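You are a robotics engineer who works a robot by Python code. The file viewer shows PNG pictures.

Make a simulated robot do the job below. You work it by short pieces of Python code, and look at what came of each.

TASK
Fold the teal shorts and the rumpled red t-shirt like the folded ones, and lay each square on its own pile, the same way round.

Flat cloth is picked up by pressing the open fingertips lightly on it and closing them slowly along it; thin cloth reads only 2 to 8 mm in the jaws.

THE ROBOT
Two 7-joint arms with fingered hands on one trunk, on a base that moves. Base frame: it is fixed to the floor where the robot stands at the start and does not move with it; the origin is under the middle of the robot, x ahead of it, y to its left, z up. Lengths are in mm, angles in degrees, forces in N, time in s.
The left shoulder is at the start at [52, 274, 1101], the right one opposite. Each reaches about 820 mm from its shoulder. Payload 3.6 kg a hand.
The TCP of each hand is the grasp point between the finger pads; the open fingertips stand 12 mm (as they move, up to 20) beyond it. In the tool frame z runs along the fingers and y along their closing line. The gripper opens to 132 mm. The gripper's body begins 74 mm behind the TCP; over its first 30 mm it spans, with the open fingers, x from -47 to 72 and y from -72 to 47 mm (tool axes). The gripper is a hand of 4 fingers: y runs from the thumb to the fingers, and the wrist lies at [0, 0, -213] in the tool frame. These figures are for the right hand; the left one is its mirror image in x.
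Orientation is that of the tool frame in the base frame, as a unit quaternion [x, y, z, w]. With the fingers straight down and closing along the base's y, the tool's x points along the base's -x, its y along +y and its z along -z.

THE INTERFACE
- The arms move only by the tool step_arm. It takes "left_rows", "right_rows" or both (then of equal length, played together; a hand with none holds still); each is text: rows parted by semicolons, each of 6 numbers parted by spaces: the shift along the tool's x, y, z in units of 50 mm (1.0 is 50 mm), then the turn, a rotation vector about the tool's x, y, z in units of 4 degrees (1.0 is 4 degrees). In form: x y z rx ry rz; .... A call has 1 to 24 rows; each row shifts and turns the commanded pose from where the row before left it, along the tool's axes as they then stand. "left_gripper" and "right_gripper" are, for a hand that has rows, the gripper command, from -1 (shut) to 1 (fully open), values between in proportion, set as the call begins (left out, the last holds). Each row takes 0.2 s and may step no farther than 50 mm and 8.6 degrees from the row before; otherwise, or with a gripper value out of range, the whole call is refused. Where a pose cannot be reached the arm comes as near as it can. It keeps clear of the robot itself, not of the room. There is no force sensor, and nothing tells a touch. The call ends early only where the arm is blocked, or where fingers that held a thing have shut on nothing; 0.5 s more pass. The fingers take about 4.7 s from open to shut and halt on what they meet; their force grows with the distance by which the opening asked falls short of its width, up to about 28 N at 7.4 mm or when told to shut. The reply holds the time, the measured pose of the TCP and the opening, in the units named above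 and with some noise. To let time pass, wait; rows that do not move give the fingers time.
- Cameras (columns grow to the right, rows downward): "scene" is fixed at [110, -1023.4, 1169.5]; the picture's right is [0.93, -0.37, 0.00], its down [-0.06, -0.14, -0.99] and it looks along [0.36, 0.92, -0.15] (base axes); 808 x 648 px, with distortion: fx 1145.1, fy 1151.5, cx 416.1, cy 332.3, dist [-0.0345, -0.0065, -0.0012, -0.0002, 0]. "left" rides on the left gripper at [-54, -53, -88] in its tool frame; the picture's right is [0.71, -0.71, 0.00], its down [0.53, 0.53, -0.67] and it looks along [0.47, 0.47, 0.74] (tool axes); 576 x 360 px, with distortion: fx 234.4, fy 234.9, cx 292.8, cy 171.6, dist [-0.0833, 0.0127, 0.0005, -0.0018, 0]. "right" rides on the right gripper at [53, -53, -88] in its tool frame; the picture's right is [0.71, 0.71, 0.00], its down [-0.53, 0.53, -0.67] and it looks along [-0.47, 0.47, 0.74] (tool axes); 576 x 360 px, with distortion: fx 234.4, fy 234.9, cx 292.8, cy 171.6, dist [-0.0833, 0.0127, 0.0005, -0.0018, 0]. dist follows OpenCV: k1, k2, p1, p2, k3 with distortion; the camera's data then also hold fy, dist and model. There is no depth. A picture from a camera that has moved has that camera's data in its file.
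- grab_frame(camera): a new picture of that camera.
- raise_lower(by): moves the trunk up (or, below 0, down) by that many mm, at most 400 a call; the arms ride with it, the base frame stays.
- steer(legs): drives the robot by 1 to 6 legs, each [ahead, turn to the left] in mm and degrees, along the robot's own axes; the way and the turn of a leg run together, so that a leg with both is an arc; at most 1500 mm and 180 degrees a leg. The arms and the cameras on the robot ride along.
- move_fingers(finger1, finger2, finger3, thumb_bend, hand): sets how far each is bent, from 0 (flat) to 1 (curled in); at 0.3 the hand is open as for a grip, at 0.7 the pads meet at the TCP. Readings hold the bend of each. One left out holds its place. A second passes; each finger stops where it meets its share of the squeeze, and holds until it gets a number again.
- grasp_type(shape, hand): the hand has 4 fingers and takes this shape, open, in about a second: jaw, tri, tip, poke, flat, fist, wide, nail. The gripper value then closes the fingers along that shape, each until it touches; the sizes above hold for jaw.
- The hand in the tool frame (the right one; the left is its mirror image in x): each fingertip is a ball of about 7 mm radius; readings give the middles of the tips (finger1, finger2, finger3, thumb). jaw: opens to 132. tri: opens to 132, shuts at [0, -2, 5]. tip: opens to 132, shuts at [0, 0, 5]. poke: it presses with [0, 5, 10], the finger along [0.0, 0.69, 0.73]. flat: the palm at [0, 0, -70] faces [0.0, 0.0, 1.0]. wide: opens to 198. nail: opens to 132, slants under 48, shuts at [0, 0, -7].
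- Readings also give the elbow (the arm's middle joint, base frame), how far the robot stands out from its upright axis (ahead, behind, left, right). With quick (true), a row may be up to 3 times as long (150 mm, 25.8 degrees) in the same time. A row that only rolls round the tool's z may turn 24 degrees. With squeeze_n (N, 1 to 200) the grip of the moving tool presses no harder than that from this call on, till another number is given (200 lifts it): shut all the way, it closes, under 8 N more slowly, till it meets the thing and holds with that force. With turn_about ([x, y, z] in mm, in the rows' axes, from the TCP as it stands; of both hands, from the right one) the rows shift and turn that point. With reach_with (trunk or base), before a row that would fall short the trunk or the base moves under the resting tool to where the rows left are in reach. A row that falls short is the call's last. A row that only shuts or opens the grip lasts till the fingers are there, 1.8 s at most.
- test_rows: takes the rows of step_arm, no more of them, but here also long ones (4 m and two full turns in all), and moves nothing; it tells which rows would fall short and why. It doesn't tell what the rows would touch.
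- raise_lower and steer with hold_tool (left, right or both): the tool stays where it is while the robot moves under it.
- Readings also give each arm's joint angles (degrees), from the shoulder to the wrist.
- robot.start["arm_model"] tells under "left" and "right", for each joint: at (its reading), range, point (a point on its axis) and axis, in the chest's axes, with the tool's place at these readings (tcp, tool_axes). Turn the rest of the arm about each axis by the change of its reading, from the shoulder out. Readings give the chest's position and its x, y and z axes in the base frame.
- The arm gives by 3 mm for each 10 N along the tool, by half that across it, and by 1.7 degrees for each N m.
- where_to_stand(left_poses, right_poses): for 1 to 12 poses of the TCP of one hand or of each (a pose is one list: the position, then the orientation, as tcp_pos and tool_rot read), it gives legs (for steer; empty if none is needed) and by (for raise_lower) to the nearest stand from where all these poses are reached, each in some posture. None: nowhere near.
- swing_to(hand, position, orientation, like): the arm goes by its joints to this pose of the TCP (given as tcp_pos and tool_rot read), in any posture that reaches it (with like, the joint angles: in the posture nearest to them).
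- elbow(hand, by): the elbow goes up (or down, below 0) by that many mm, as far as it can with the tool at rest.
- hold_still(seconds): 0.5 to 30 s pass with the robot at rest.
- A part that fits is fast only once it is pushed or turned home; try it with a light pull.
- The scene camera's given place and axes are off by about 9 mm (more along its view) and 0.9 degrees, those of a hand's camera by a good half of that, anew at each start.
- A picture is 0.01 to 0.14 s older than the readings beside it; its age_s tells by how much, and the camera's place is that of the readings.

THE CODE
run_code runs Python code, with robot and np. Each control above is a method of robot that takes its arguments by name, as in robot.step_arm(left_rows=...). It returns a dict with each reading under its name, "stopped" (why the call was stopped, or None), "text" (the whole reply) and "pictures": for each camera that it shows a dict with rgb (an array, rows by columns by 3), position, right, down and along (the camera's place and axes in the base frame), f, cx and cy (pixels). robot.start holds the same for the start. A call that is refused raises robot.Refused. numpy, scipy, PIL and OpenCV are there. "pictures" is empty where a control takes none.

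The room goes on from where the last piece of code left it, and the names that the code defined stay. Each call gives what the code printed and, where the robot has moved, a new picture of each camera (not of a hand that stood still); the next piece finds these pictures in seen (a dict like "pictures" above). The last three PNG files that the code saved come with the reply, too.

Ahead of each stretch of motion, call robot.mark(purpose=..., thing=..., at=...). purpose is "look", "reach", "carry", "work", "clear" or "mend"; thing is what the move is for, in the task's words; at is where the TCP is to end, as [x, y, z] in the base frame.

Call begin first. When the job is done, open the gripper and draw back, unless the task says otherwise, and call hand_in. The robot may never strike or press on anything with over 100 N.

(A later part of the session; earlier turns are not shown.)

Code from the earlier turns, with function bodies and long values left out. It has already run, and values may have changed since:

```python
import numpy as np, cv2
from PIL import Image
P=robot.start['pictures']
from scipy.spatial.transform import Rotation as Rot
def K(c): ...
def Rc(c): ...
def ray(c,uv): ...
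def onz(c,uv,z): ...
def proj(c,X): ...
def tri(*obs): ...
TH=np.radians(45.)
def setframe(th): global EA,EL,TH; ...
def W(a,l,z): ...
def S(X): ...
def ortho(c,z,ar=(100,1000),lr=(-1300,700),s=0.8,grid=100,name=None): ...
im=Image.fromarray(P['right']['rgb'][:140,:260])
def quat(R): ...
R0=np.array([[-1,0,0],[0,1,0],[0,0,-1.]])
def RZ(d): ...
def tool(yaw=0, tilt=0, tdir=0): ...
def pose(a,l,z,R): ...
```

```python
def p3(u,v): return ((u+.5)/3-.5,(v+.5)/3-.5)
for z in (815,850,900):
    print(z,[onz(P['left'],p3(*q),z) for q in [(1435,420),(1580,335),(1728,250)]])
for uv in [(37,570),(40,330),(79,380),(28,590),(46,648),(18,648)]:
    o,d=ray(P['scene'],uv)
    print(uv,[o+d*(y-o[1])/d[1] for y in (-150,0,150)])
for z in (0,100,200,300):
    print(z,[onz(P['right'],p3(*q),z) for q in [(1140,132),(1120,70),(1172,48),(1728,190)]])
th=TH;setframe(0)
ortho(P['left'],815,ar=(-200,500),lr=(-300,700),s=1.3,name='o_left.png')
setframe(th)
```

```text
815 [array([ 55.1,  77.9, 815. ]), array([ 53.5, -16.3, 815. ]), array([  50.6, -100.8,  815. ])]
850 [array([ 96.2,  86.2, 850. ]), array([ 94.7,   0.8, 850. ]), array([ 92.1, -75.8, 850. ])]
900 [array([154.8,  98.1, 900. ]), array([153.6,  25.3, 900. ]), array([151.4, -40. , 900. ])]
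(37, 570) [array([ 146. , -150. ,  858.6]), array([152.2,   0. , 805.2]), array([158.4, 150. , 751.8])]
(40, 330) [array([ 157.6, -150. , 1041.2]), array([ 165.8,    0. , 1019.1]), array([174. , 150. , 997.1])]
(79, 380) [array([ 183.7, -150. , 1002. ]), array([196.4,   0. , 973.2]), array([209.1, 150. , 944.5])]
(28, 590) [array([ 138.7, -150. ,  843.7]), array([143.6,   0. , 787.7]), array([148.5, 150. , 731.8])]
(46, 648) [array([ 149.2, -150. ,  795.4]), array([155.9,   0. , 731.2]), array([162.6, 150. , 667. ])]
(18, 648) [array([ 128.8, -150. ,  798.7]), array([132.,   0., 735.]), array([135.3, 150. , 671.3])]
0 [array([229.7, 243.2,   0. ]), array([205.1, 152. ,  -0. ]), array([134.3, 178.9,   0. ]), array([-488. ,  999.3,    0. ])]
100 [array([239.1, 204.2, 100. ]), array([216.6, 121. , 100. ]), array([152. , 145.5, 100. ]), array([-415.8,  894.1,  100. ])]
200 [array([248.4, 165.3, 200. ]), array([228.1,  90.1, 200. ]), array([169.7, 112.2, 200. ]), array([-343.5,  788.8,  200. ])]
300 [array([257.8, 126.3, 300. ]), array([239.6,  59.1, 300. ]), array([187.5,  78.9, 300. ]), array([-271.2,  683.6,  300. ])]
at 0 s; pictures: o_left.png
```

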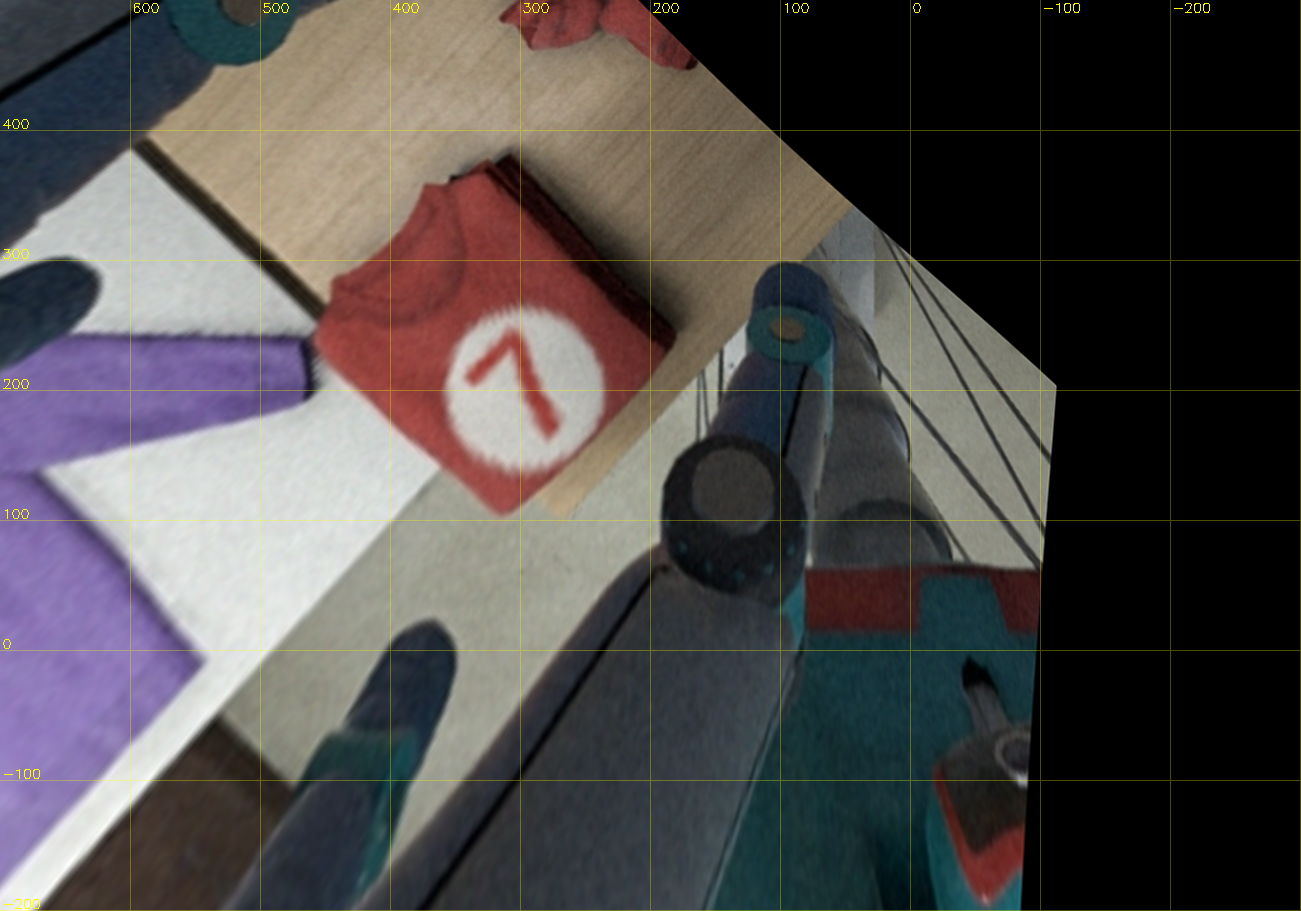

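```python
from scipy.optimize import least_squares
AM=robot.start['arm_model']
def fk(h,q):
    m=AM[h];R=np.eye(3);t=np.zeros(3);pts=[]
    for i in range(7):
        p=np.array(m['point'][i]);a=np.array(m['axis'][i]);a=a/np.linalg.norm(a)
        pts.append(R@p+t)
        Ri=Rot.from_rotvec(a*np.radians(q[i]-m['at'][i])).as_matrix()
        t=R@(p-Ri@p)+t;R=R@Ri
    return R@np.array(m['tcp'])+t,R@np.array(m['tool_axes']).T,pts
def chestT(stand,dz=0):
    a,l,hd=stand;Rb=RZ(np.degrees(TH)+hd)
    C=np.array(robot.start['chest axes']).T
    return Rb@C,W(a,l,0)+Rb@np.array([16.2,0,1073.2+dz])
def ik(h,stand,X,R,q0=None,dz=0,margin=3):
    Rc_,tc=chestT(stand,dz);Xc=Rc_.T@(X-tc);Rl=Rc_.T@R
    rg=np.array(AM[h]['range']);q0=np.array(AM[h]['at'] if q0 is None else q0,float)
    def f(q):
        p,Rq,_=fk(h,q);return np.r_[p-Xc,np.degrees(Rot.from_matrix(Rq@Rl.T).as_rotvec())*3,(q-q0)*0.003]
    r=least_squares(f,np.clip(q0,rg[:,0]+margin+.1,rg[:,1]-margin-.1),bounds=(rg[:,0]+margin,rg[:,1]-margin),max_nfev=60)
    return r.x,np.linalg.norm(r.fun[:6])
print(fk('left',AM['left']['at'])[1])
for st in [(60,-380,0),(90,-380,0),(60,-380,-15)]:
    print(st)
    for h,a,l in [('left',780,-450),('right',780,-450),('right',700,-760),('left',560,-560),('left',560,-450),('right',560,-760),('left',340,-450),('right',410,-760),('right',420,-920),('left',420,-850),('left',420,-700)]:
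        print(' ',h,a,l,[round(ik(h,st,W(a,l,790),tool(0,t,np.degrees(np.arctan2(l-(st[1]+(274 if h=='left' else -274)),a-100))))[1]) for t in (0,10,20,30,45)])
```

```text
[[-1.   0.   0.1]
 [ 0.   1.  -0. ]
 [-0.1 -0.  -1. ]]
(60, -380, 0)
  left 780 -450 [99, 78, 57, 38, 12]
  right 780 -450 [63, 41, 19, 0, 0]
  right 700 -760 [0, 0, 0, 0, 0]
  left 560 -560 [26, 3, 0, 0, 0]
  left 560 -450 [0, 0, 0, 0, 0]
  right 560 -760 [0, 0, 0, 0, 0]
  left 340 -450 [0, 0, 0, 0, 4]
  right 410 -760 [0, 0, 0, 9, 29]
  right 420 -920 [0, 0, 0, 0, 0]
  left 420 -850 [171, 154, 138, 124, 107]
  left 420 -700 [67, 46, 26, 8, 0]
(90, -380, 0)
  left 780 -450 [81, 59, 38, 18, 0]
  right 780 -450 [45, 22, 0, 0, 0]
  right 700 -760 [0, 0, 0, 0, 0]
  left 560 -560 [14, 0, 0, 0, 0]
  left 560 -450 [0, 0, 0, 0, 0]
  right 560 -760 [0, 0, 0, 0, 0]
  left 340 -450 [0, 0, 0, 0, 5]
  right 410 -760 [0, 0, 10, 29, 50]
  right 420 -920 [0, 0, 0, 0, 0]
  left 420 -850 [168, 151, 136, 122, 106]
  left 420 -700 [63, 43, 24, 7, 0]
(60, -380, -15)
  left 780 -450 [51, 28, 6, 0, 0]
  right 780 -450 [112, 91, 71, 52, 28]
  right 700 -760 [43, 21, 0, 0, 0]
  left 560 -560 [0, 0, 0, 0, 0]
  left 560 -450 [0, 0, 0, 0, 0]
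  right 560 -760 [0, 0, 0, 0, 0]
  left 340 -450 [0, 0, 0, 0, 7]
  right 410 -760 [0, 0, 0, 0, 0]
  right 420 -920 [0, 0, 0, 0, 0]
  left 420 -850 [117, 97, 79, 62, 41]
  left 420 -700 [19, 0, 0, 0, 0]
at 0 s; pictures: none, as the robot has not moved
```

```python
ST=robot.start
def cur(h):
    return np.array(ST[h+'_tcp_pos'],float),Rot.from_quat(ST[h+'_tool_rot']).as_matrix()
def rows_from(p0,R0_,poses):
    out=[];p=np.array(p0,float);R=R0_
    for P_,R_ in poses:
        d=R.T@(np.array(P_)-p)/50;rv=np.degrees(Rot.from_matrix(R.T@R_).as_rotvec())/4
        out.append(' '.join(f'{v:.4f}' for v in np.r_[d,rv]));p=np.array(P_,float);R=R_
    return '; '.join(out)
p,R=cur('right')
for x in (600,630,660,690,720,760,800):
    r=robot.test_rows(right_rows=rows_from(p,R,[([x,-274,790],R0)]))
    print(x,r['text'])
print(r.keys())
```

```text
600 every row is in reach
right fingertips at the last pose, as now bent (base frame): [[527.0, -274.0, 786.0], [599.0, -202.0, 786.0], [671.0, -274.0, 786.0], [599.0, -347.0, 786.0]]
630 every row is in reach
right fingertips at the last pose, as now bent (base frame): [[557.0, -274.0, 786.0], [629.0, -202.0, 786.0], [701.0, -274.0, 786.0], [629.0, -347.0, 786.0]]
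660 right hand would fall short: row 1 (row 1: the arm is stretched; short by 10.0 mm and 0.0 degrees; the last pose is in reach with the trunk moved by -50.0 mm; with reach_with the robot looks for a place from which the rows are in reach)
right fingertips at the last pose, as now bent (base frame): [[587.0, -274.0, 786.0], [659.0, -202.0, 786.0], [731.0, -274.0, 786.0], [659.0, -347.0, 786.0]]
690 right hand would fall short: row 1 (row 1: the arm is stretched; short by 48.0 mm and 0.0 degrees; the last pose is in reach with the trunk moved by -200.0 mm; with reach_with the robot looks for a place from which the rows are in reach)
right fingertips at the last pose, as now bent (base frame): [[617.0, -274.0, 786.0], [689.0, -202.0, 786.0], [761.0, -274.0, 786.0], [689.0, -347.0, 786.0]]
720 right hand would fall short: row 1 (row 1: the arm is stretched; short by 85.0 mm and 0.0 degrees; no clear posture reaches the last pose from here; it does with the base 100.0 mm ahead and 0.0 to the left and the trunk moved by -150.0; with reach_with the robot looks for a place from which the rows are in reach)
right fingertips at the last pose, as now bent (base frame): [[647.0, -274.0, 786.0], [719.0, -202.0, 786.0], [791.0, -274.0, 786.0], [719.0, -347.0, 786.0]]
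760 right hand would fall short: row 1 (row 1: the arm is stretched; short by 131.0 mm and 0.0 degrees; no clear posture reaches the last pose from here; it does with the base 200.0 mm ahead and 0.0 to the left; with reach_with the robot looks for a place from which the rows are in reach)
right fingertips at the last pose, as now bent (base frame): [[687.0, -274.0, 786.0], [759.0, -202.0, 786.0], [831.0, -274.0, 786.0], [759.0, -347.0, 786.0]]
800 right hand would fall short: row 1 (row 1: the arm is stretched; short by 176.0 mm and 0.0 degrees; no clear posture reaches the last pose from here; it does with the base 200.0 mm ahead and 0.0 to the left; with reach_with the robot looks for a place from which the rows are in reach)
right fingertips at the last pose, as now bent (base frame): [[727.0, -274.0, 786.0], [799.0, -202.0, 786.0], [871.0, -274.0, 786.0], [799.0, -347.0, 786.0]]
dict_keys(['stopped', 'text', 'right hand would fall short', 'right fingertips at the last pose, as now bent (base frame)', 'pictures'])
at 0 s; pictures: scene
```

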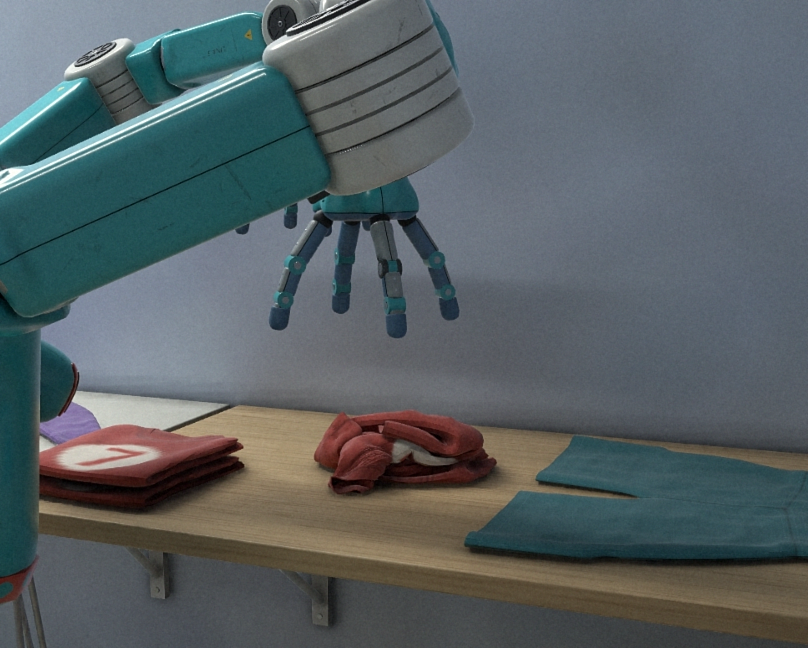

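```python
def plane(c,u1,u2):
    o,d1=ray(c,u1);_,d2=ray(c,u2);n=np.cross(d1,d2);n/=np.linalg.norm(n);return n,n@o
def line2(p1,p2,zs):
    out=[]
    for z in zs:
        A=np.array([p1[0][:2],p2[0][:2]]);b=np.array([p1[1]-p1[0][2]*z,p2[1]-p2[0][2]*z]);out.append(np.r_[np.linalg.solve(A,b),z])
    return out
LA=plane(P['left'],p3(1360,0),p3(1728,195));LC=plane(P['left'],p3(1445,175),p3(1728,235));LB=plane(P['left'],p3(1390,0),p3(1728,105))
im=Image.fromarray(P['scene']['rgb'][540:,:110]);im.resize((im.width*8,im.height*8),Image.LANCZOS).save('crop.png')
for nm,s in [('s1',((16,610),(19,647))),('s2',((22,605),(33,647))),('s3',((33,585),(45,647)))]:
    pl=plane(P['scene'],*s)
    for n2,L in [('A',LA),('B',LB),('C',LC)]: print(nm,n2,line2(pl,L,(200,785,870)))
RC=plane(P['right'],p3(1172,48),p3(1728,190))
print(line2(RC,LC,(200,785,870)))
```

```text
s1 A [array([ 138.4, -160. ,  200. ]), array([130.8, -85.8, 785. ]), array([129.7, -75. , 870. ])]
s1 B [array([ 138.5, -153.9,  200. ]), array([ 130.2, -122.6,  785. ]), array([ 129. , -118.1,  870. ])]
s1 C [array([142.3,  84. , 200. ]), array([131.5, -40.5, 785. ]), array([130. , -58.6, 870. ])]
s2 A [array([ 242.3, -103.3,  200. ]), array([139.2, -81.2, 785. ]), array([124.2, -78. , 870. ])]
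s2 B [array([241.3, -79.5, 200. ]), array([ 140.5, -115.1,  785. ]), array([ 125.9, -120.3,  870. ])]
s2 C [array([231.9, 154.9, 200. ]), array([137.3, -35.9, 785. ]), array([123.6, -63.7, 870. ])]
s3 A [array([ 218.9, -116.1,  200. ]), array([149.4, -75.7, 785. ]), array([139.3, -69.8, 870. ])]
s3 B [array([218.7, -95.9, 200. ]), array([ 149.6, -108.6,  785. ]), array([ 139.5, -110.5,  870. ])]
s3 C [array([217.2, 143.3, 200. ]), array([149. , -26.7, 785. ]), array([139.1, -51.4, 870. ])]
[array([172.8, 108.1, 200. ]), array([200.1,  13.8, 785. ]), array([204.1,   0.1, 870. ])]
at 0 s; pictures: crop.png
```

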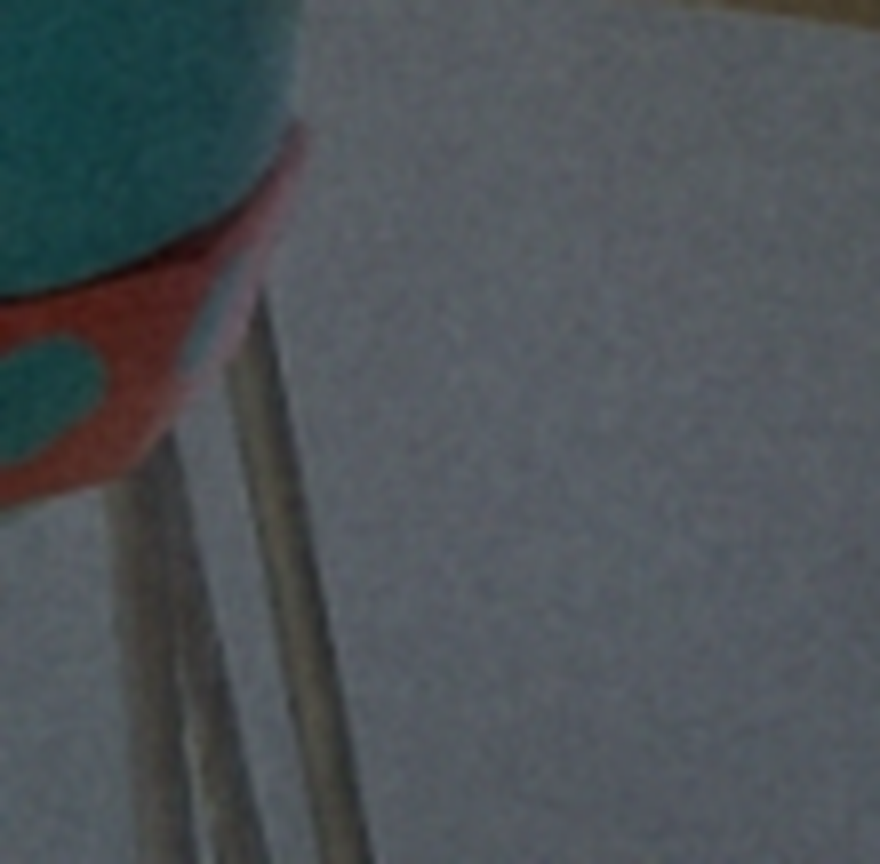

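```python
def upd(r):
    global ST
    if 'right_tcp_pos' in r: ST=r
    return r
def base():
    x,y,h=ST['robot x, y, heading'];s=S([x,y,0]);return (s[0],s[1],h-np.degrees(TH))
def show(r=None):
    r=r or ST
    print('t',r.get('clock'),'stopped',r.get('stopped'),'base',np.round(base(),1),'chest',r['chest position'])
    for h in ('left','right'):
        R=RZ(-np.degrees(TH))@Rot.from_quat(r[h+'_tool_rot']).as_matrix()
        print(h,S(r[h+'_tcp_pos']),'z',np.round(R[:,2],2).tolist(),'y',np.round(R[:,1],2).tolist(),'gap',r[h+'_finger_gap'],'bend',r[h+'_bend'],'q',r[h+'_joint angles'],'elb',S(r[h+'_elbow']))
HIST=[]
def grab(c):
    r=robot.grab_frame(camera=c);p=r['pictures'][c];HIST.append((c,p));return p
def big(c,name,s=3,box=None):
    a=c['rgb'] if box is None else c['rgb'][box[1]:box[3],box[0]:box[2]]
    im=Image.fromarray(a);im.resize((int(im.width*s),int(im.height*s)),Image.LANCZOS).save(name)
robot.mark(purpose='reach',thing='teal shorts',at=[float(v) for v in W(-150,-660,1053)])
r=upd(robot.steer(legs=[[80,-46],[200,0]]));show()
c=grab('right');R1=c;L1=grab('left')
big(c,'r.png');ortho(c,785,ar=(-100,900),lr=(-1300,300),s=1.0,name='o_right.png')
```

```text
t 4.3 stopped None base [  39.7 -270.5  -93.9] chest [233.0, -162.6, 1073.2]
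left [ 227.6 -724.  1103. ] z [-0.01, -0.0, -1.0] y [1.0, -0.07, -0.01] gap 131.9 bend [0.3, 0.3, 0.3, 0.3] q [120.1, 65.1, -85.5, 95.2, -58.4, 97.5, -34.2] elb [ 461.6 -559.1 1262.9]
right [-135.2 -644.9 1052.5] z [-0.0, 0.0, -1.0] y [1.0, -0.06, -0.0] gap 131.9 bend [0.3, 0.3, 0.3, 0.3] q [106.8, 56.5, -67.8, 108.8, 115.4, -98.4, -11.9] elb [-399.8 -542.9 1215.1]
at 4 s; pictures: scene, right, left, r.png, o_right.png
```

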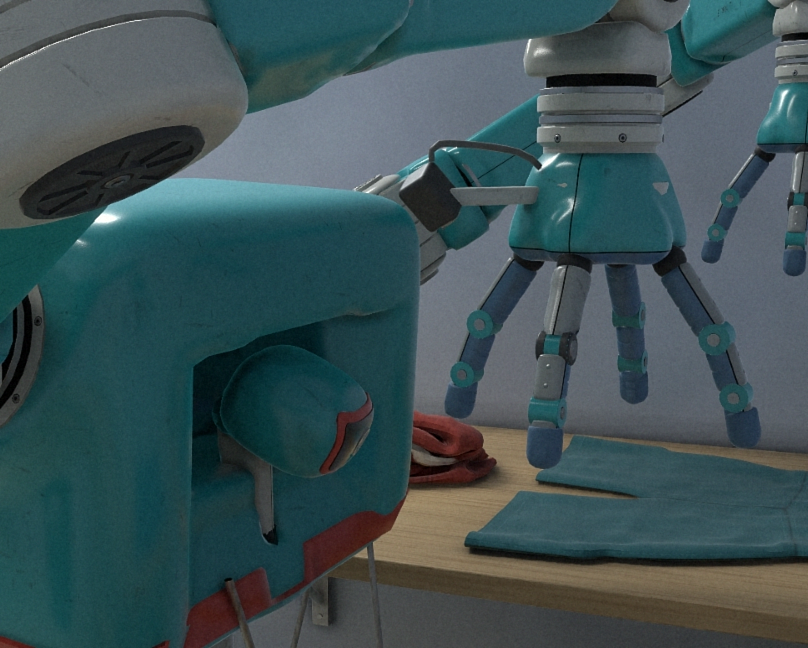

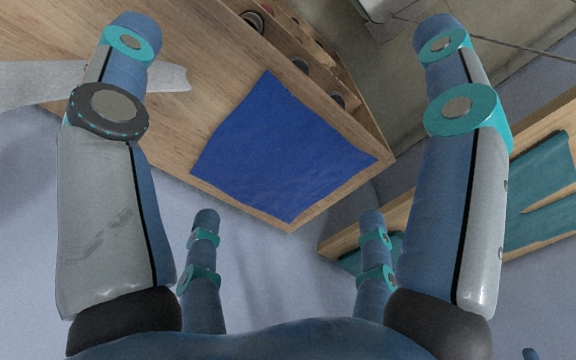

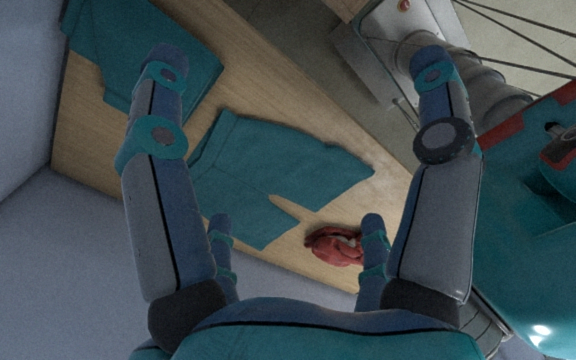

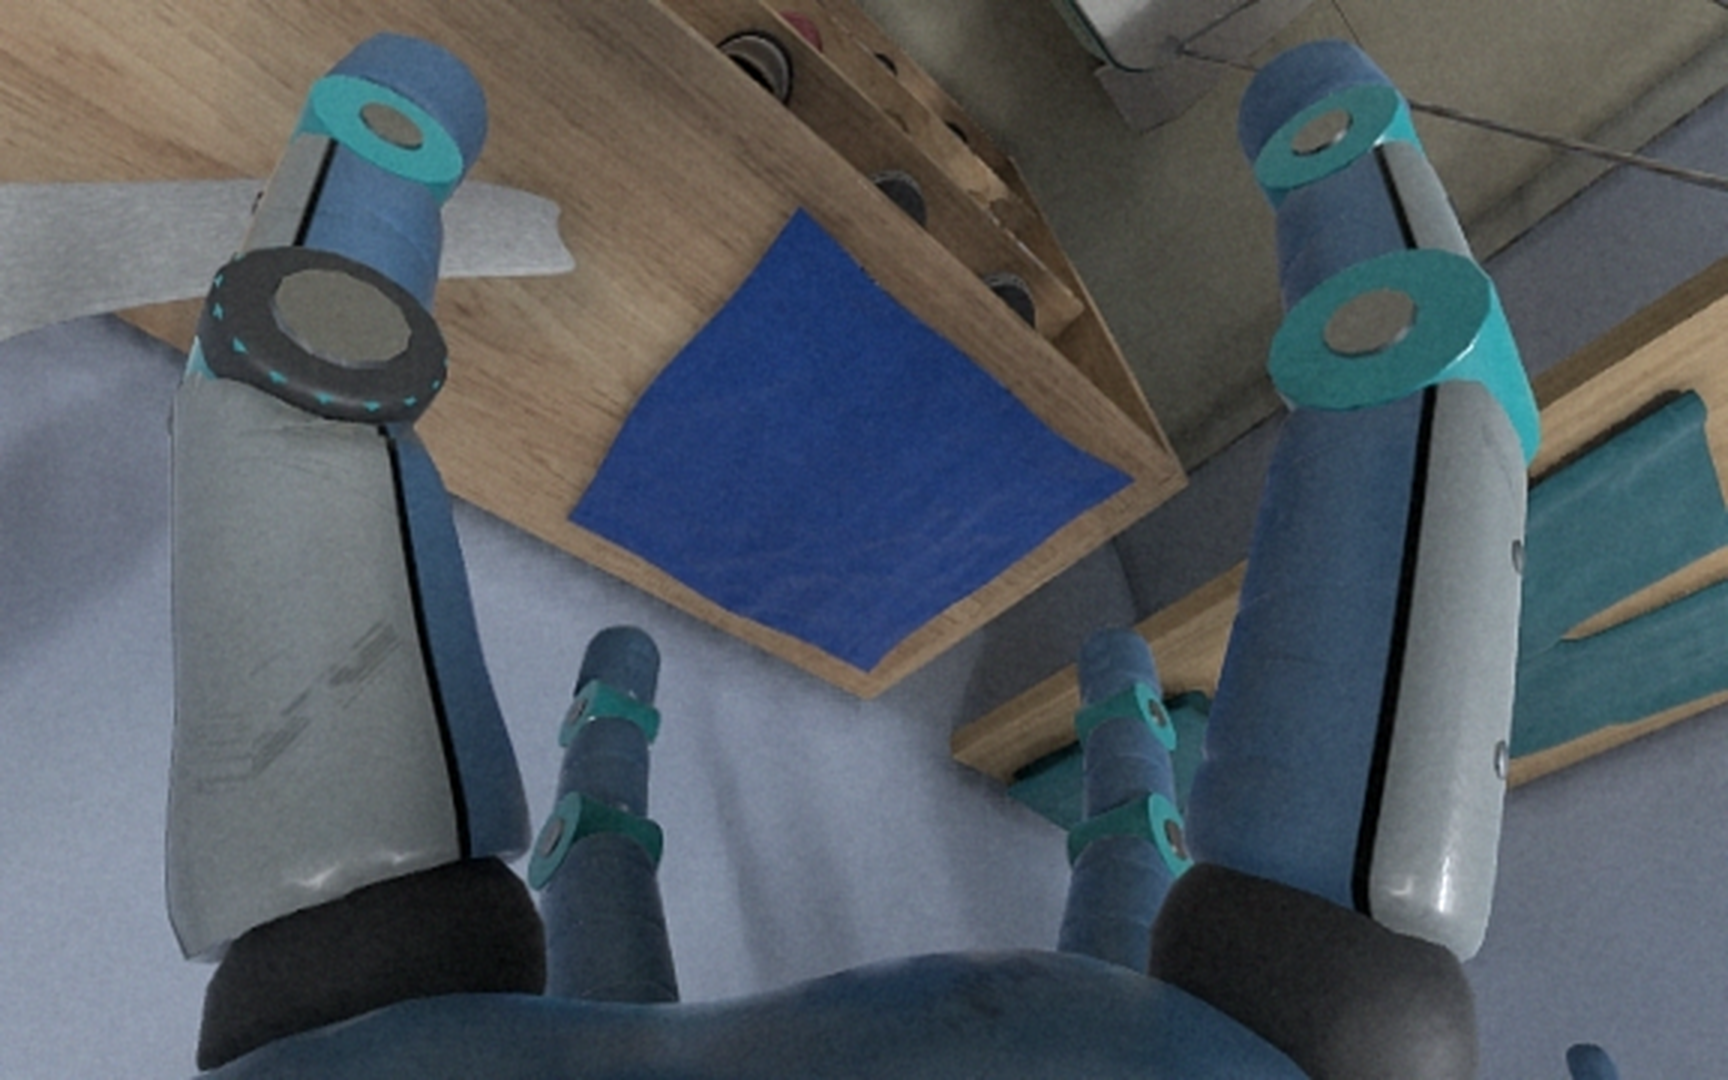

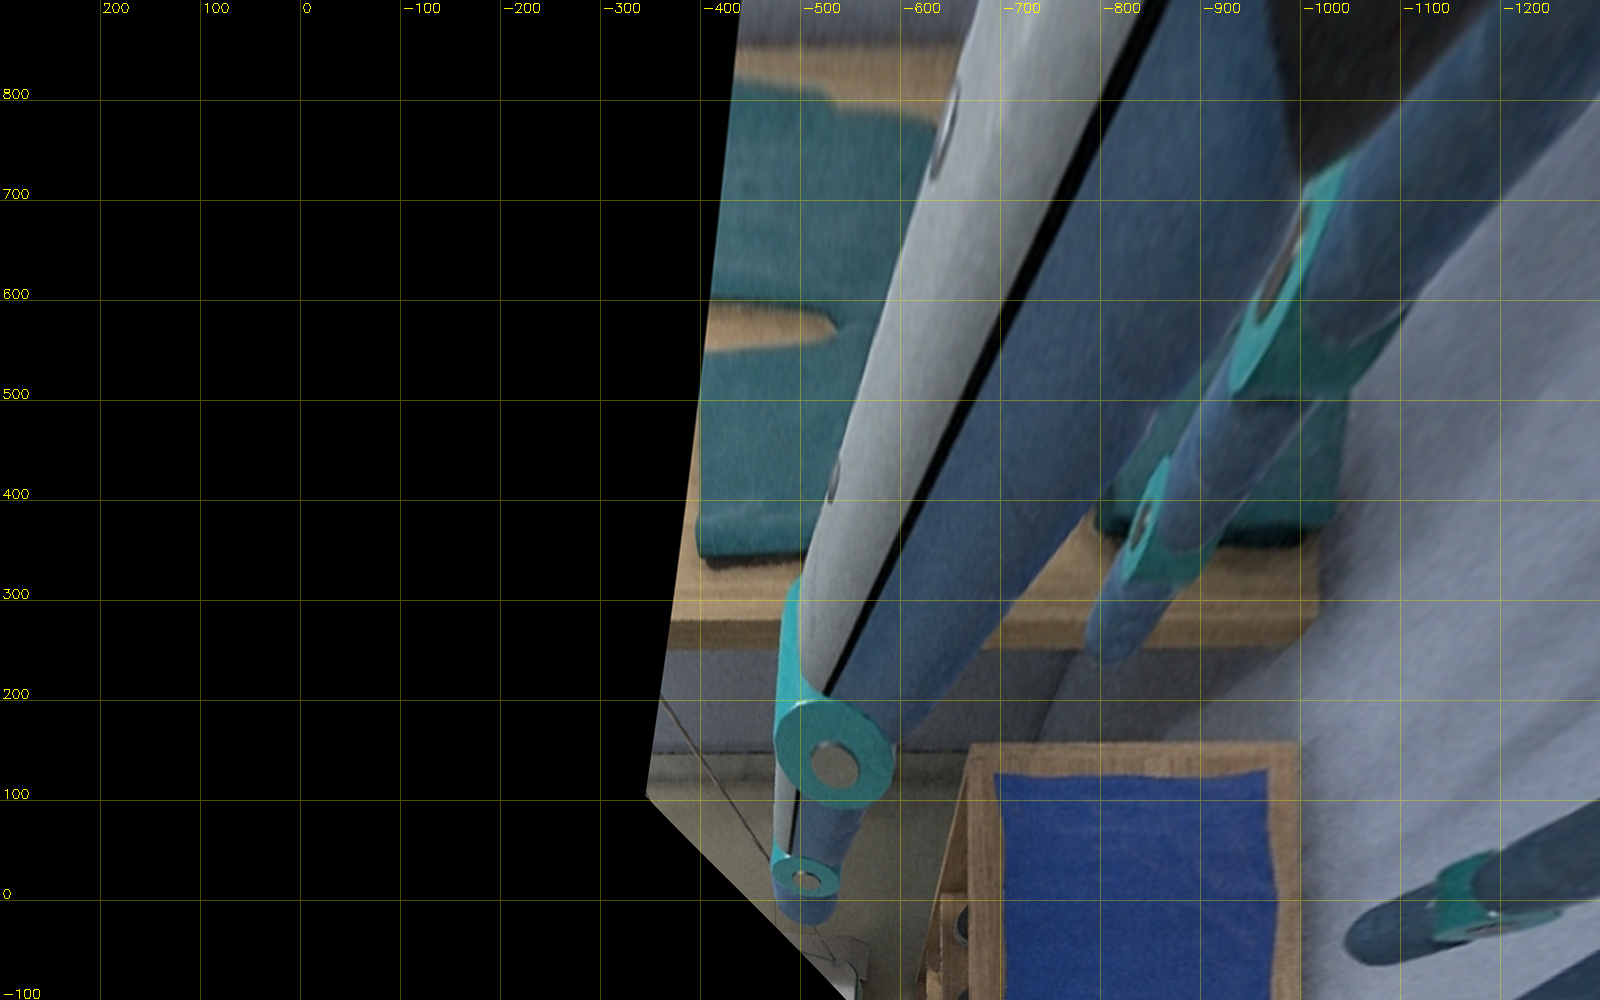

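```python
def enh(a,g=1.6):
    return np.clip((a/255.)**0.8*255*g,0,255).astype(np.uint8)
def avg(cn,n=6):
    cs=[robot.grab_frame(camera=cn)['pictures'][cn] for i in range(n)]
    c=dict(cs[0]);c['rgb']=np.mean([x['rgb'] for x in cs],0).round().astype(np.uint8)
    for k in ('position','right','down','along'): c[k]=np.mean([x[k] for x in cs],0)
    HIST.append((cn,c));return c
L1=avg('left');R1=avg('right')
e=dict(L1);e['rgb']=enh(L1['rgb'],1.4)
big(e,'l.png',4,box=(20,0,420,280));ortho(e,785,ar=(200,900),lr=(-1100,-100),s=1.6,name='o_left.png')
ortho(R1,0,ar=(-600,900),lr=(-1300,200),s=0.7,name='o_floor.png')
```

```text
at 4 s; pictures: l.png, o_left.png, o_floor.png
```

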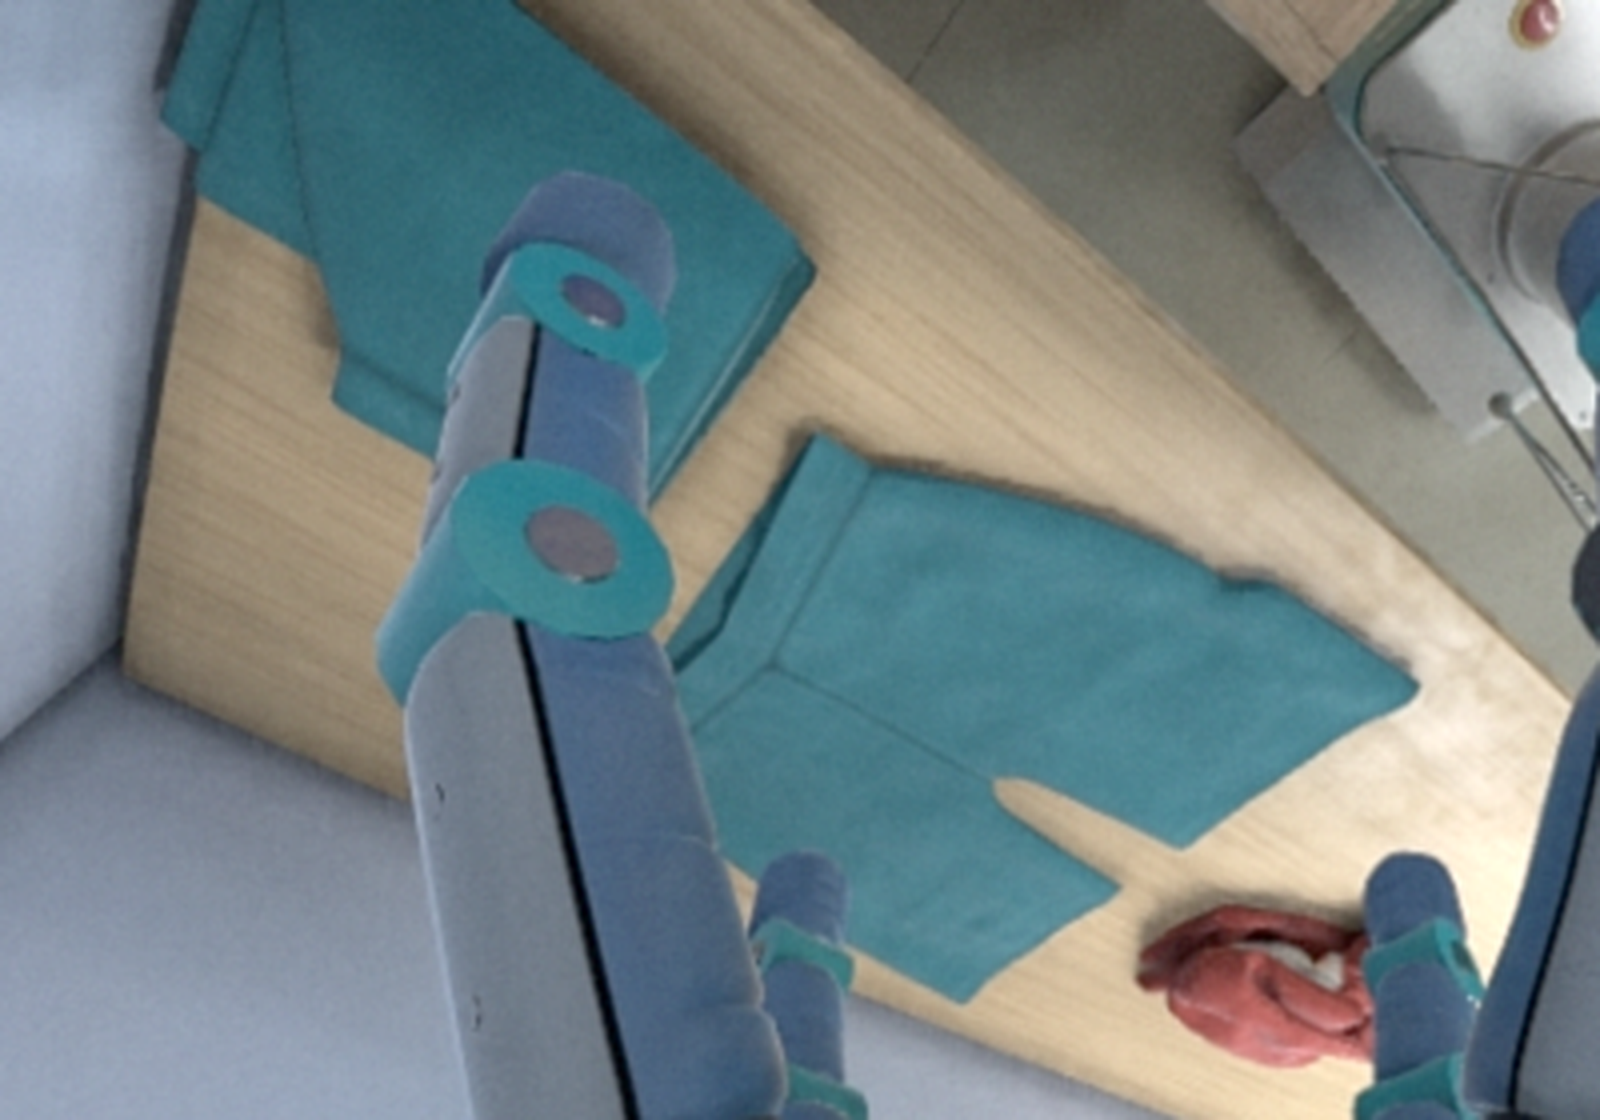

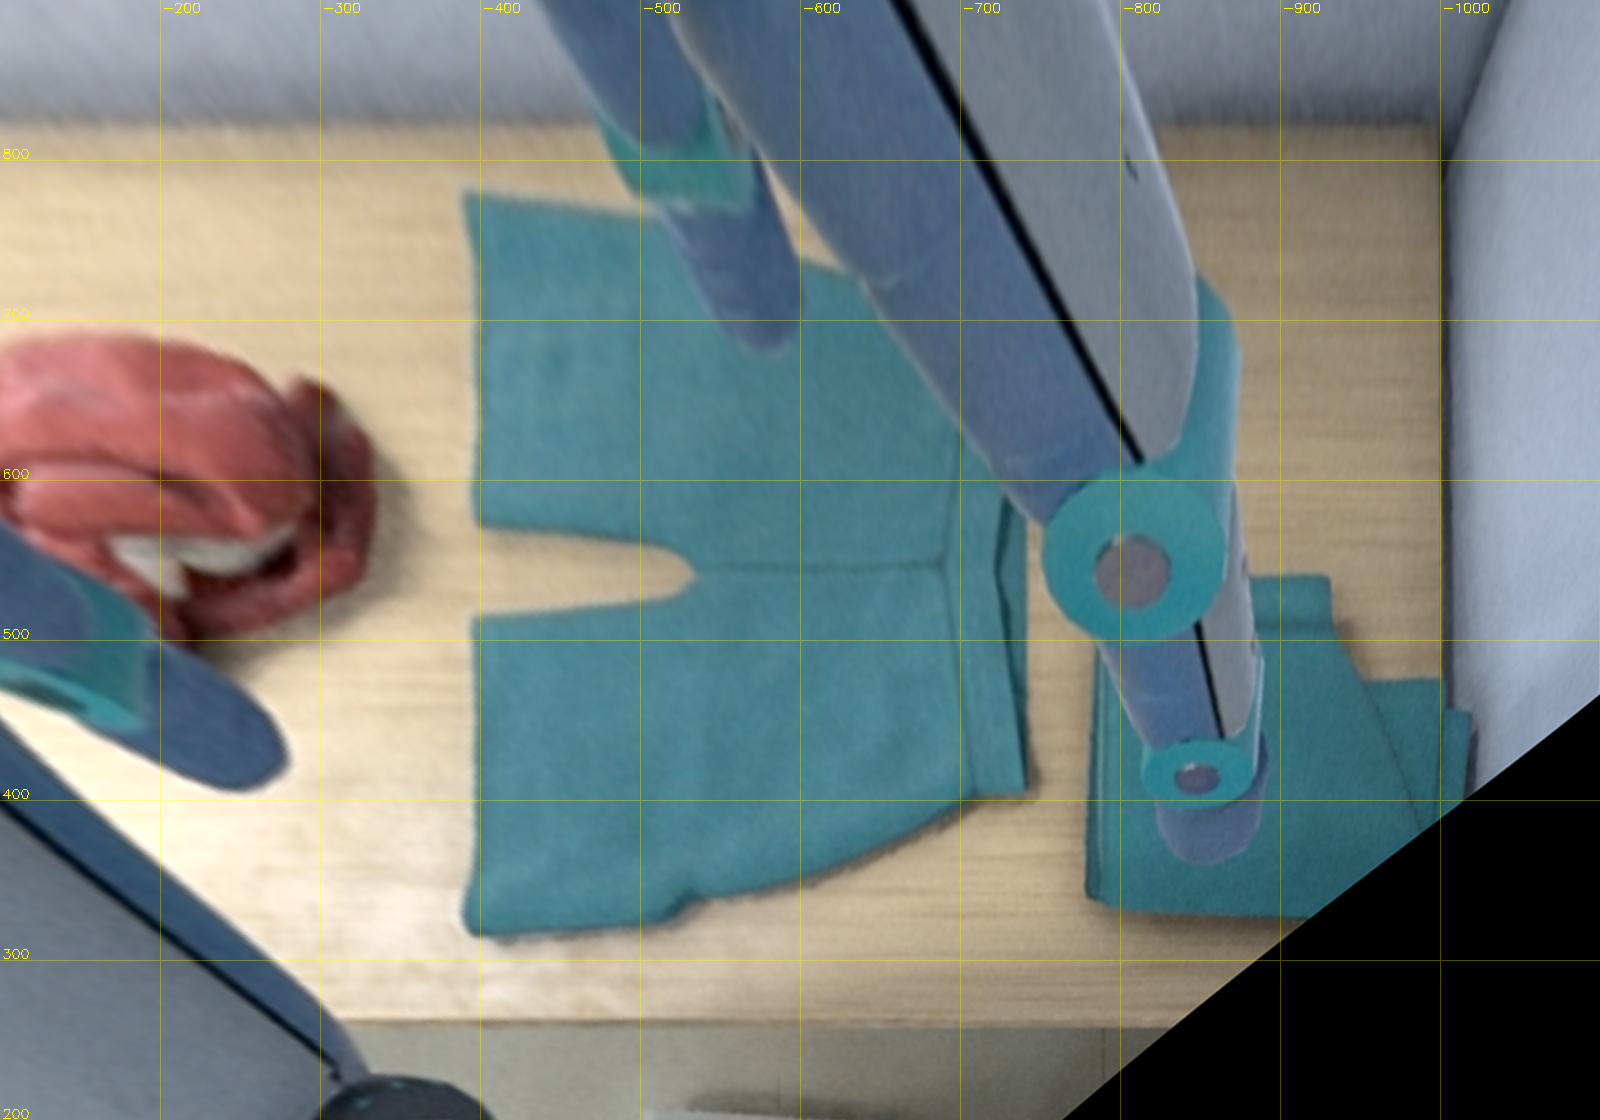

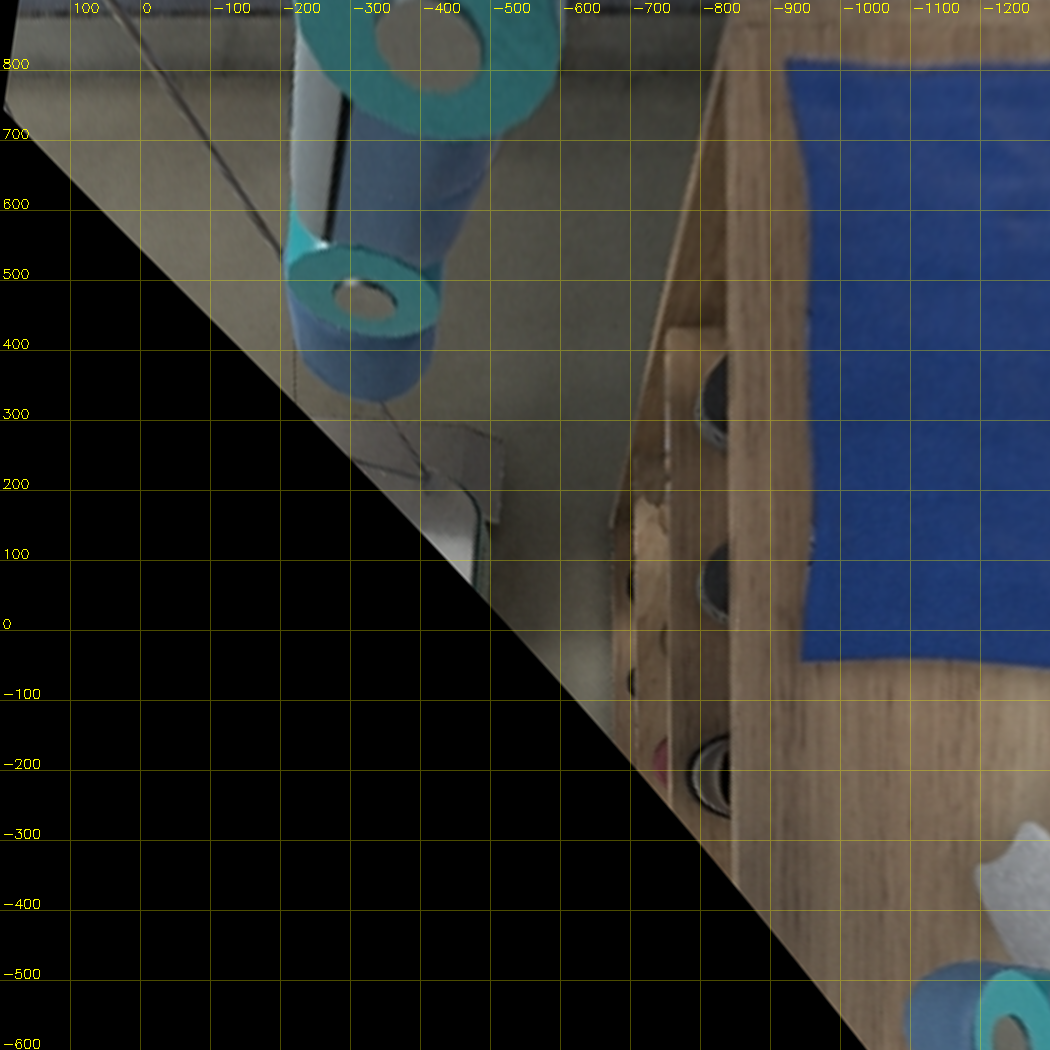

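```python
OBS=[]   # (camtype, imgkey, point id, uv)
IM={'r0':P['right'],'l0':P['left'],'s0':P['scene'],'r1':R1,'l1':L1}
def o2(k,pid,a,l,z=785): OBS.append((k,pid,proj(IM[k],W(a,l,z))[0]))
for pid,a,l in [('nho',321,-422),('nhi',523,-421),('fhi',582,-421),('fho',802,-419),('cr',554,-556),('jn',557,-727),('bl',119,-703),('F1',262,100),('F2',262,-300),('F3',263,-550),('F4',264,-880),('B1',838,-250),('B2',839,-600)]: o2('r0',pid,a,l)
for pid,a,l in [('nho',317,-392.5),('nhi',513,-395.6),('fhi',572.5,-396),('fho',781,-389),('cr',541,-535.6),('jn',546,-689),('F5',262,-330),('F6',259,-800),('B3',824,-250),('B4',822,-900)]: o2('l1',pid,a,l)
for pid,a,l in [('nho',345,-398),('cr',570,-538),('bl',127,-694),('F7',280,-400),('F8',283,-950),('B5',855,-550)]: o2('r1',pid,a,l)
for pid,u,v in [('nho',465,543),('nhi',520,491),('fhi',536,479),('fho',573,436),('cr',638,497),('jn',787,508),('F9',45,513),('F10',800,620),('B6',260,407),('B7',800,454),('sc',237,405)]: OBS.append(('s0',pid,np.array([u,v],float)))
for pid,u,v in [('F11',1298,20),('F12',1170,500),('B8',190,30),('B9',365,360)]: OBS.append(('l0',pid,np.array(p3(u,v))))
def corr(c,x):
    c=dict(c);R=Rc(c);R2=Rot.from_rotvec(np.radians(x[:3])).as_matrix()@R
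    c['position']=c['position']+R.T@x[3:6];c['right'],c['down'],c['along']=R2;return c
CAL={'s':np.zeros(6),'l':np.zeros(6),'r':np.zeros(6)}
def bundle():
    keys=list(IM);pids=sorted({o[1] for o in OBS if o[1][0] not in 'FB'});pids=[p for p in pids if sum(o[1]==p for o in OBS)>1]
    X0=[tri(*[(IM[o[0]],o[2]) for o in OBS if o[1]==p])[0] for p in pids]
    x0=np.r_[np.zeros(18),np.zeros(6*len(keys)),800,258,810,np.degrees(TH),np.ravel(X0)]
    n0=18+6*len(keys)
    def f(x):
        cal=dict(zip('slr',x[:18].reshape(3,6)));per=dict(zip(keys,x[18:n0].reshape(-1,6)))
        zt,af,ab,th=x[n0:n0+4];X=dict(zip(pids,x[n0+4:].reshape(-1,3)))
        C={k:corr(IM[k],cal[k[0]]+per[k]) for k in keys};res=[]
        ea=np.array([np.cos(np.radians(th)),np.sin(np.radians(th)),0])
        for k,p,uv in OBS:
            sg=1.5 if k[0]=='s' else 0.6
            if p[0] in 'FB':
                Q=onz(C[k],uv,zt);Q2=Q-ea*(Q@ea-(af if p[0]=='F' else ab));res+=list((proj(C[k],Q2)[0]-uv)/sg)
            elif p in X: res+=list((proj(C[k],X[p])[0]-uv)/sg)
        for p in ('nho','nhi','fhi','fho','cr','jn'): res.append((X[p][2]-zt-5)/2)
        res+=list(cal['s']/[.6,.6,.6,6,6,10])+list(cal['l']/[.35,.35,.35,3.5,3.5,4])+list(cal['r']/[.35,.35,.35,3.5,3.5,4])
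        for k in keys: res+=list(per[k]/([.15,.15,.15,1.5,1.5,1.5] if k[0]!='s' else [1e-3]*6))
        return np.array(res)
    r=least_squares(f,x0);x=r.x
    cov=np.linalg.inv(r.jac.T@r.jac)
    print('cost',r.cost,len(r.fun),'zt,af,ab,th',x[n0:n0+4].round(2).tolist(),'sd',np.sqrt(np.diag(cov))[n0:n0+4])
    for k,v in zip('slr',x[:18].reshape(3,6)): CAL[k]=v;print(k,v.round(2).tolist())
    for p,v in zip(pids,x[n0+4:].reshape(-1,3)): print(p,S(v))
    return x[n0:n0+4]
bundle()
```

```text
cost 22.65567296204511 140 zt,af,ab,th [802.26, 255.93, 792.08, 47.17] sd [3.5 3.2 6.4 0.2]
s [-0.04, 0.84, -0.24, -6.76, -5.49, 2.26]
l [-0.14, -0.09, -0.07, 0.36, -0.0, -1.43]
r [-0.19, 0.02, -0.17, 0.54, 0.78, 5.48]
bl [ 120.6 -693.7  789.7]
cr [ 522.2 -544.6  804.9]
fhi [ 547.4 -418.5  807.2]
fho [ 740.4 -414.8  810.1]
jn [ 519.3 -696.2  810.4]
nhi [ 491.4 -417.7  808.1]
nho [ 305.2 -417.6  809.8]
at 4 s; pictures: none, as the robot has not moved
```

```python
setframe(np.radians(47.2));ZT=801.
def cc(c,cn): return corr(c,CAL[cn[0]])
a,l,hd=base()
def torob(X):
    s=S(X)-[a,l,0];return RZ(-hd)@s
X,e=tri((cc(L1,'l'),(20+1235/4-.4,145/4-.4)),(cc(R1,'r'),p3(1140,132)));print(torob(X),e)
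X,e=tri((cc(L1,'l'),(20+1388/4-.4,152/4-.4)),(cc(R1,'r'),p3(1182,48)));print(torob(X),e)
X,e=tri((cc(L1,'l'),(20+1310/4-.4,95/4-.4)),(cc(R1,'r'),p3(1185,482)));print('rack corner',S(X),e)
print('rack foot',S(onz(cc(R1,'r'),p3(1010,160),0)),S(onz(cc(P['right'],'r'),p3(662,5),0)))
S1=avg('scene',2)
big(S1,'s.png',3,box=(150,450,500,648))
big(L1,'l.png',6,box=(310,0,576,160))
for st in [(70,-325,-15),(60,-335,-20),(75,-390,-12)]:
  for dz in (0,-40):
    print(st,dz)
    for h,a_,l_ in [('left',718,-438),('right',635,-725),('left',510,-560),('right',330,-560)]:
        print(' ',h,a_,l_,[round(ik(h,st,W(a_,l_,812),tool(0,t,np.degrees(np.arctan2(l_-(st[1]+(274 if h=='left' else -274)),a_-100))),dz=dz,margin=1)[1]) for t in (0,5,10,15,20,30)])
```

```text
[240.6 200.4 112.4] [1.7, 1.7]
[174.2  99.6 263.7] [2.4, 2.4]
rack corner [ 158.4 -672.2  781.4] [1.9, 1.9]
rack foot [ 154.8 -674.4    0. ] [ 151.5 -680.8    0. ]
(70, -325, -15) 0
  left 718 -438 [24, 12, 1, 0, 0, 0]
  right 635 -725 [0, 0, 0, 0, 0, 0]
  left 510 -560 [0, 0, 0, 0, 0, 0]
  right 330 -560 [0, 0, 0, 2, 13, 33]
(70, -325, -15) -40
  left 718 -438 [22, 10, 0, 0, 0, 0]
  right 635 -725 [0, 0, 0, 0, 0, 0]
  left 510 -560 [0, 0, 0, 0, 0, 0]
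  right 330 -560 [0, 0, 0, 8, 19, 41]
(60, -335, -20) 0
  left 718 -438 [10, 0, 0, 0, 0, 0]
  right 635 -725 [17, 6, 0, 0, 0, 0]
  left 510 -560 [0, 0, 0, 0, 0, 0]
  right 330 -560 [0, 0, 0, 0, 0, 7]
(60, -335, -20) -40
  left 718 -438 [8, 0, 0, 0, 0, 0]
  right 635 -725 [15, 4, 0, 0, 0, 0]
  left 510 -560 [0, 0, 0, 0, 0, 0]
  right 330 -560 [0, 0, 0, 0, 0, 17]
(75, -390, -12) 0
  left 718 -438 [9, 0, 0, 0, 0, 0]
  right 635 -725 [0, 0, 0, 0, 0, 0]
  left 510 -560 [0, 0, 0, 0, 0, 0]
  right 330 -560 [0, 0, 0, 3, 14, 34]
(75, -390, -12) -40
  left 718 -438 [7, 0, 0, 0, 0, 0]
  right 635 -725 [0, 0, 0, 0, 0, 0]
  left 510 -560 [0, 0, 0, 0, 0, 0]
  right 330 -560 [0, 0, 0, 9, 20, 42]
at 4 s; pictures: s.png, l.png
```

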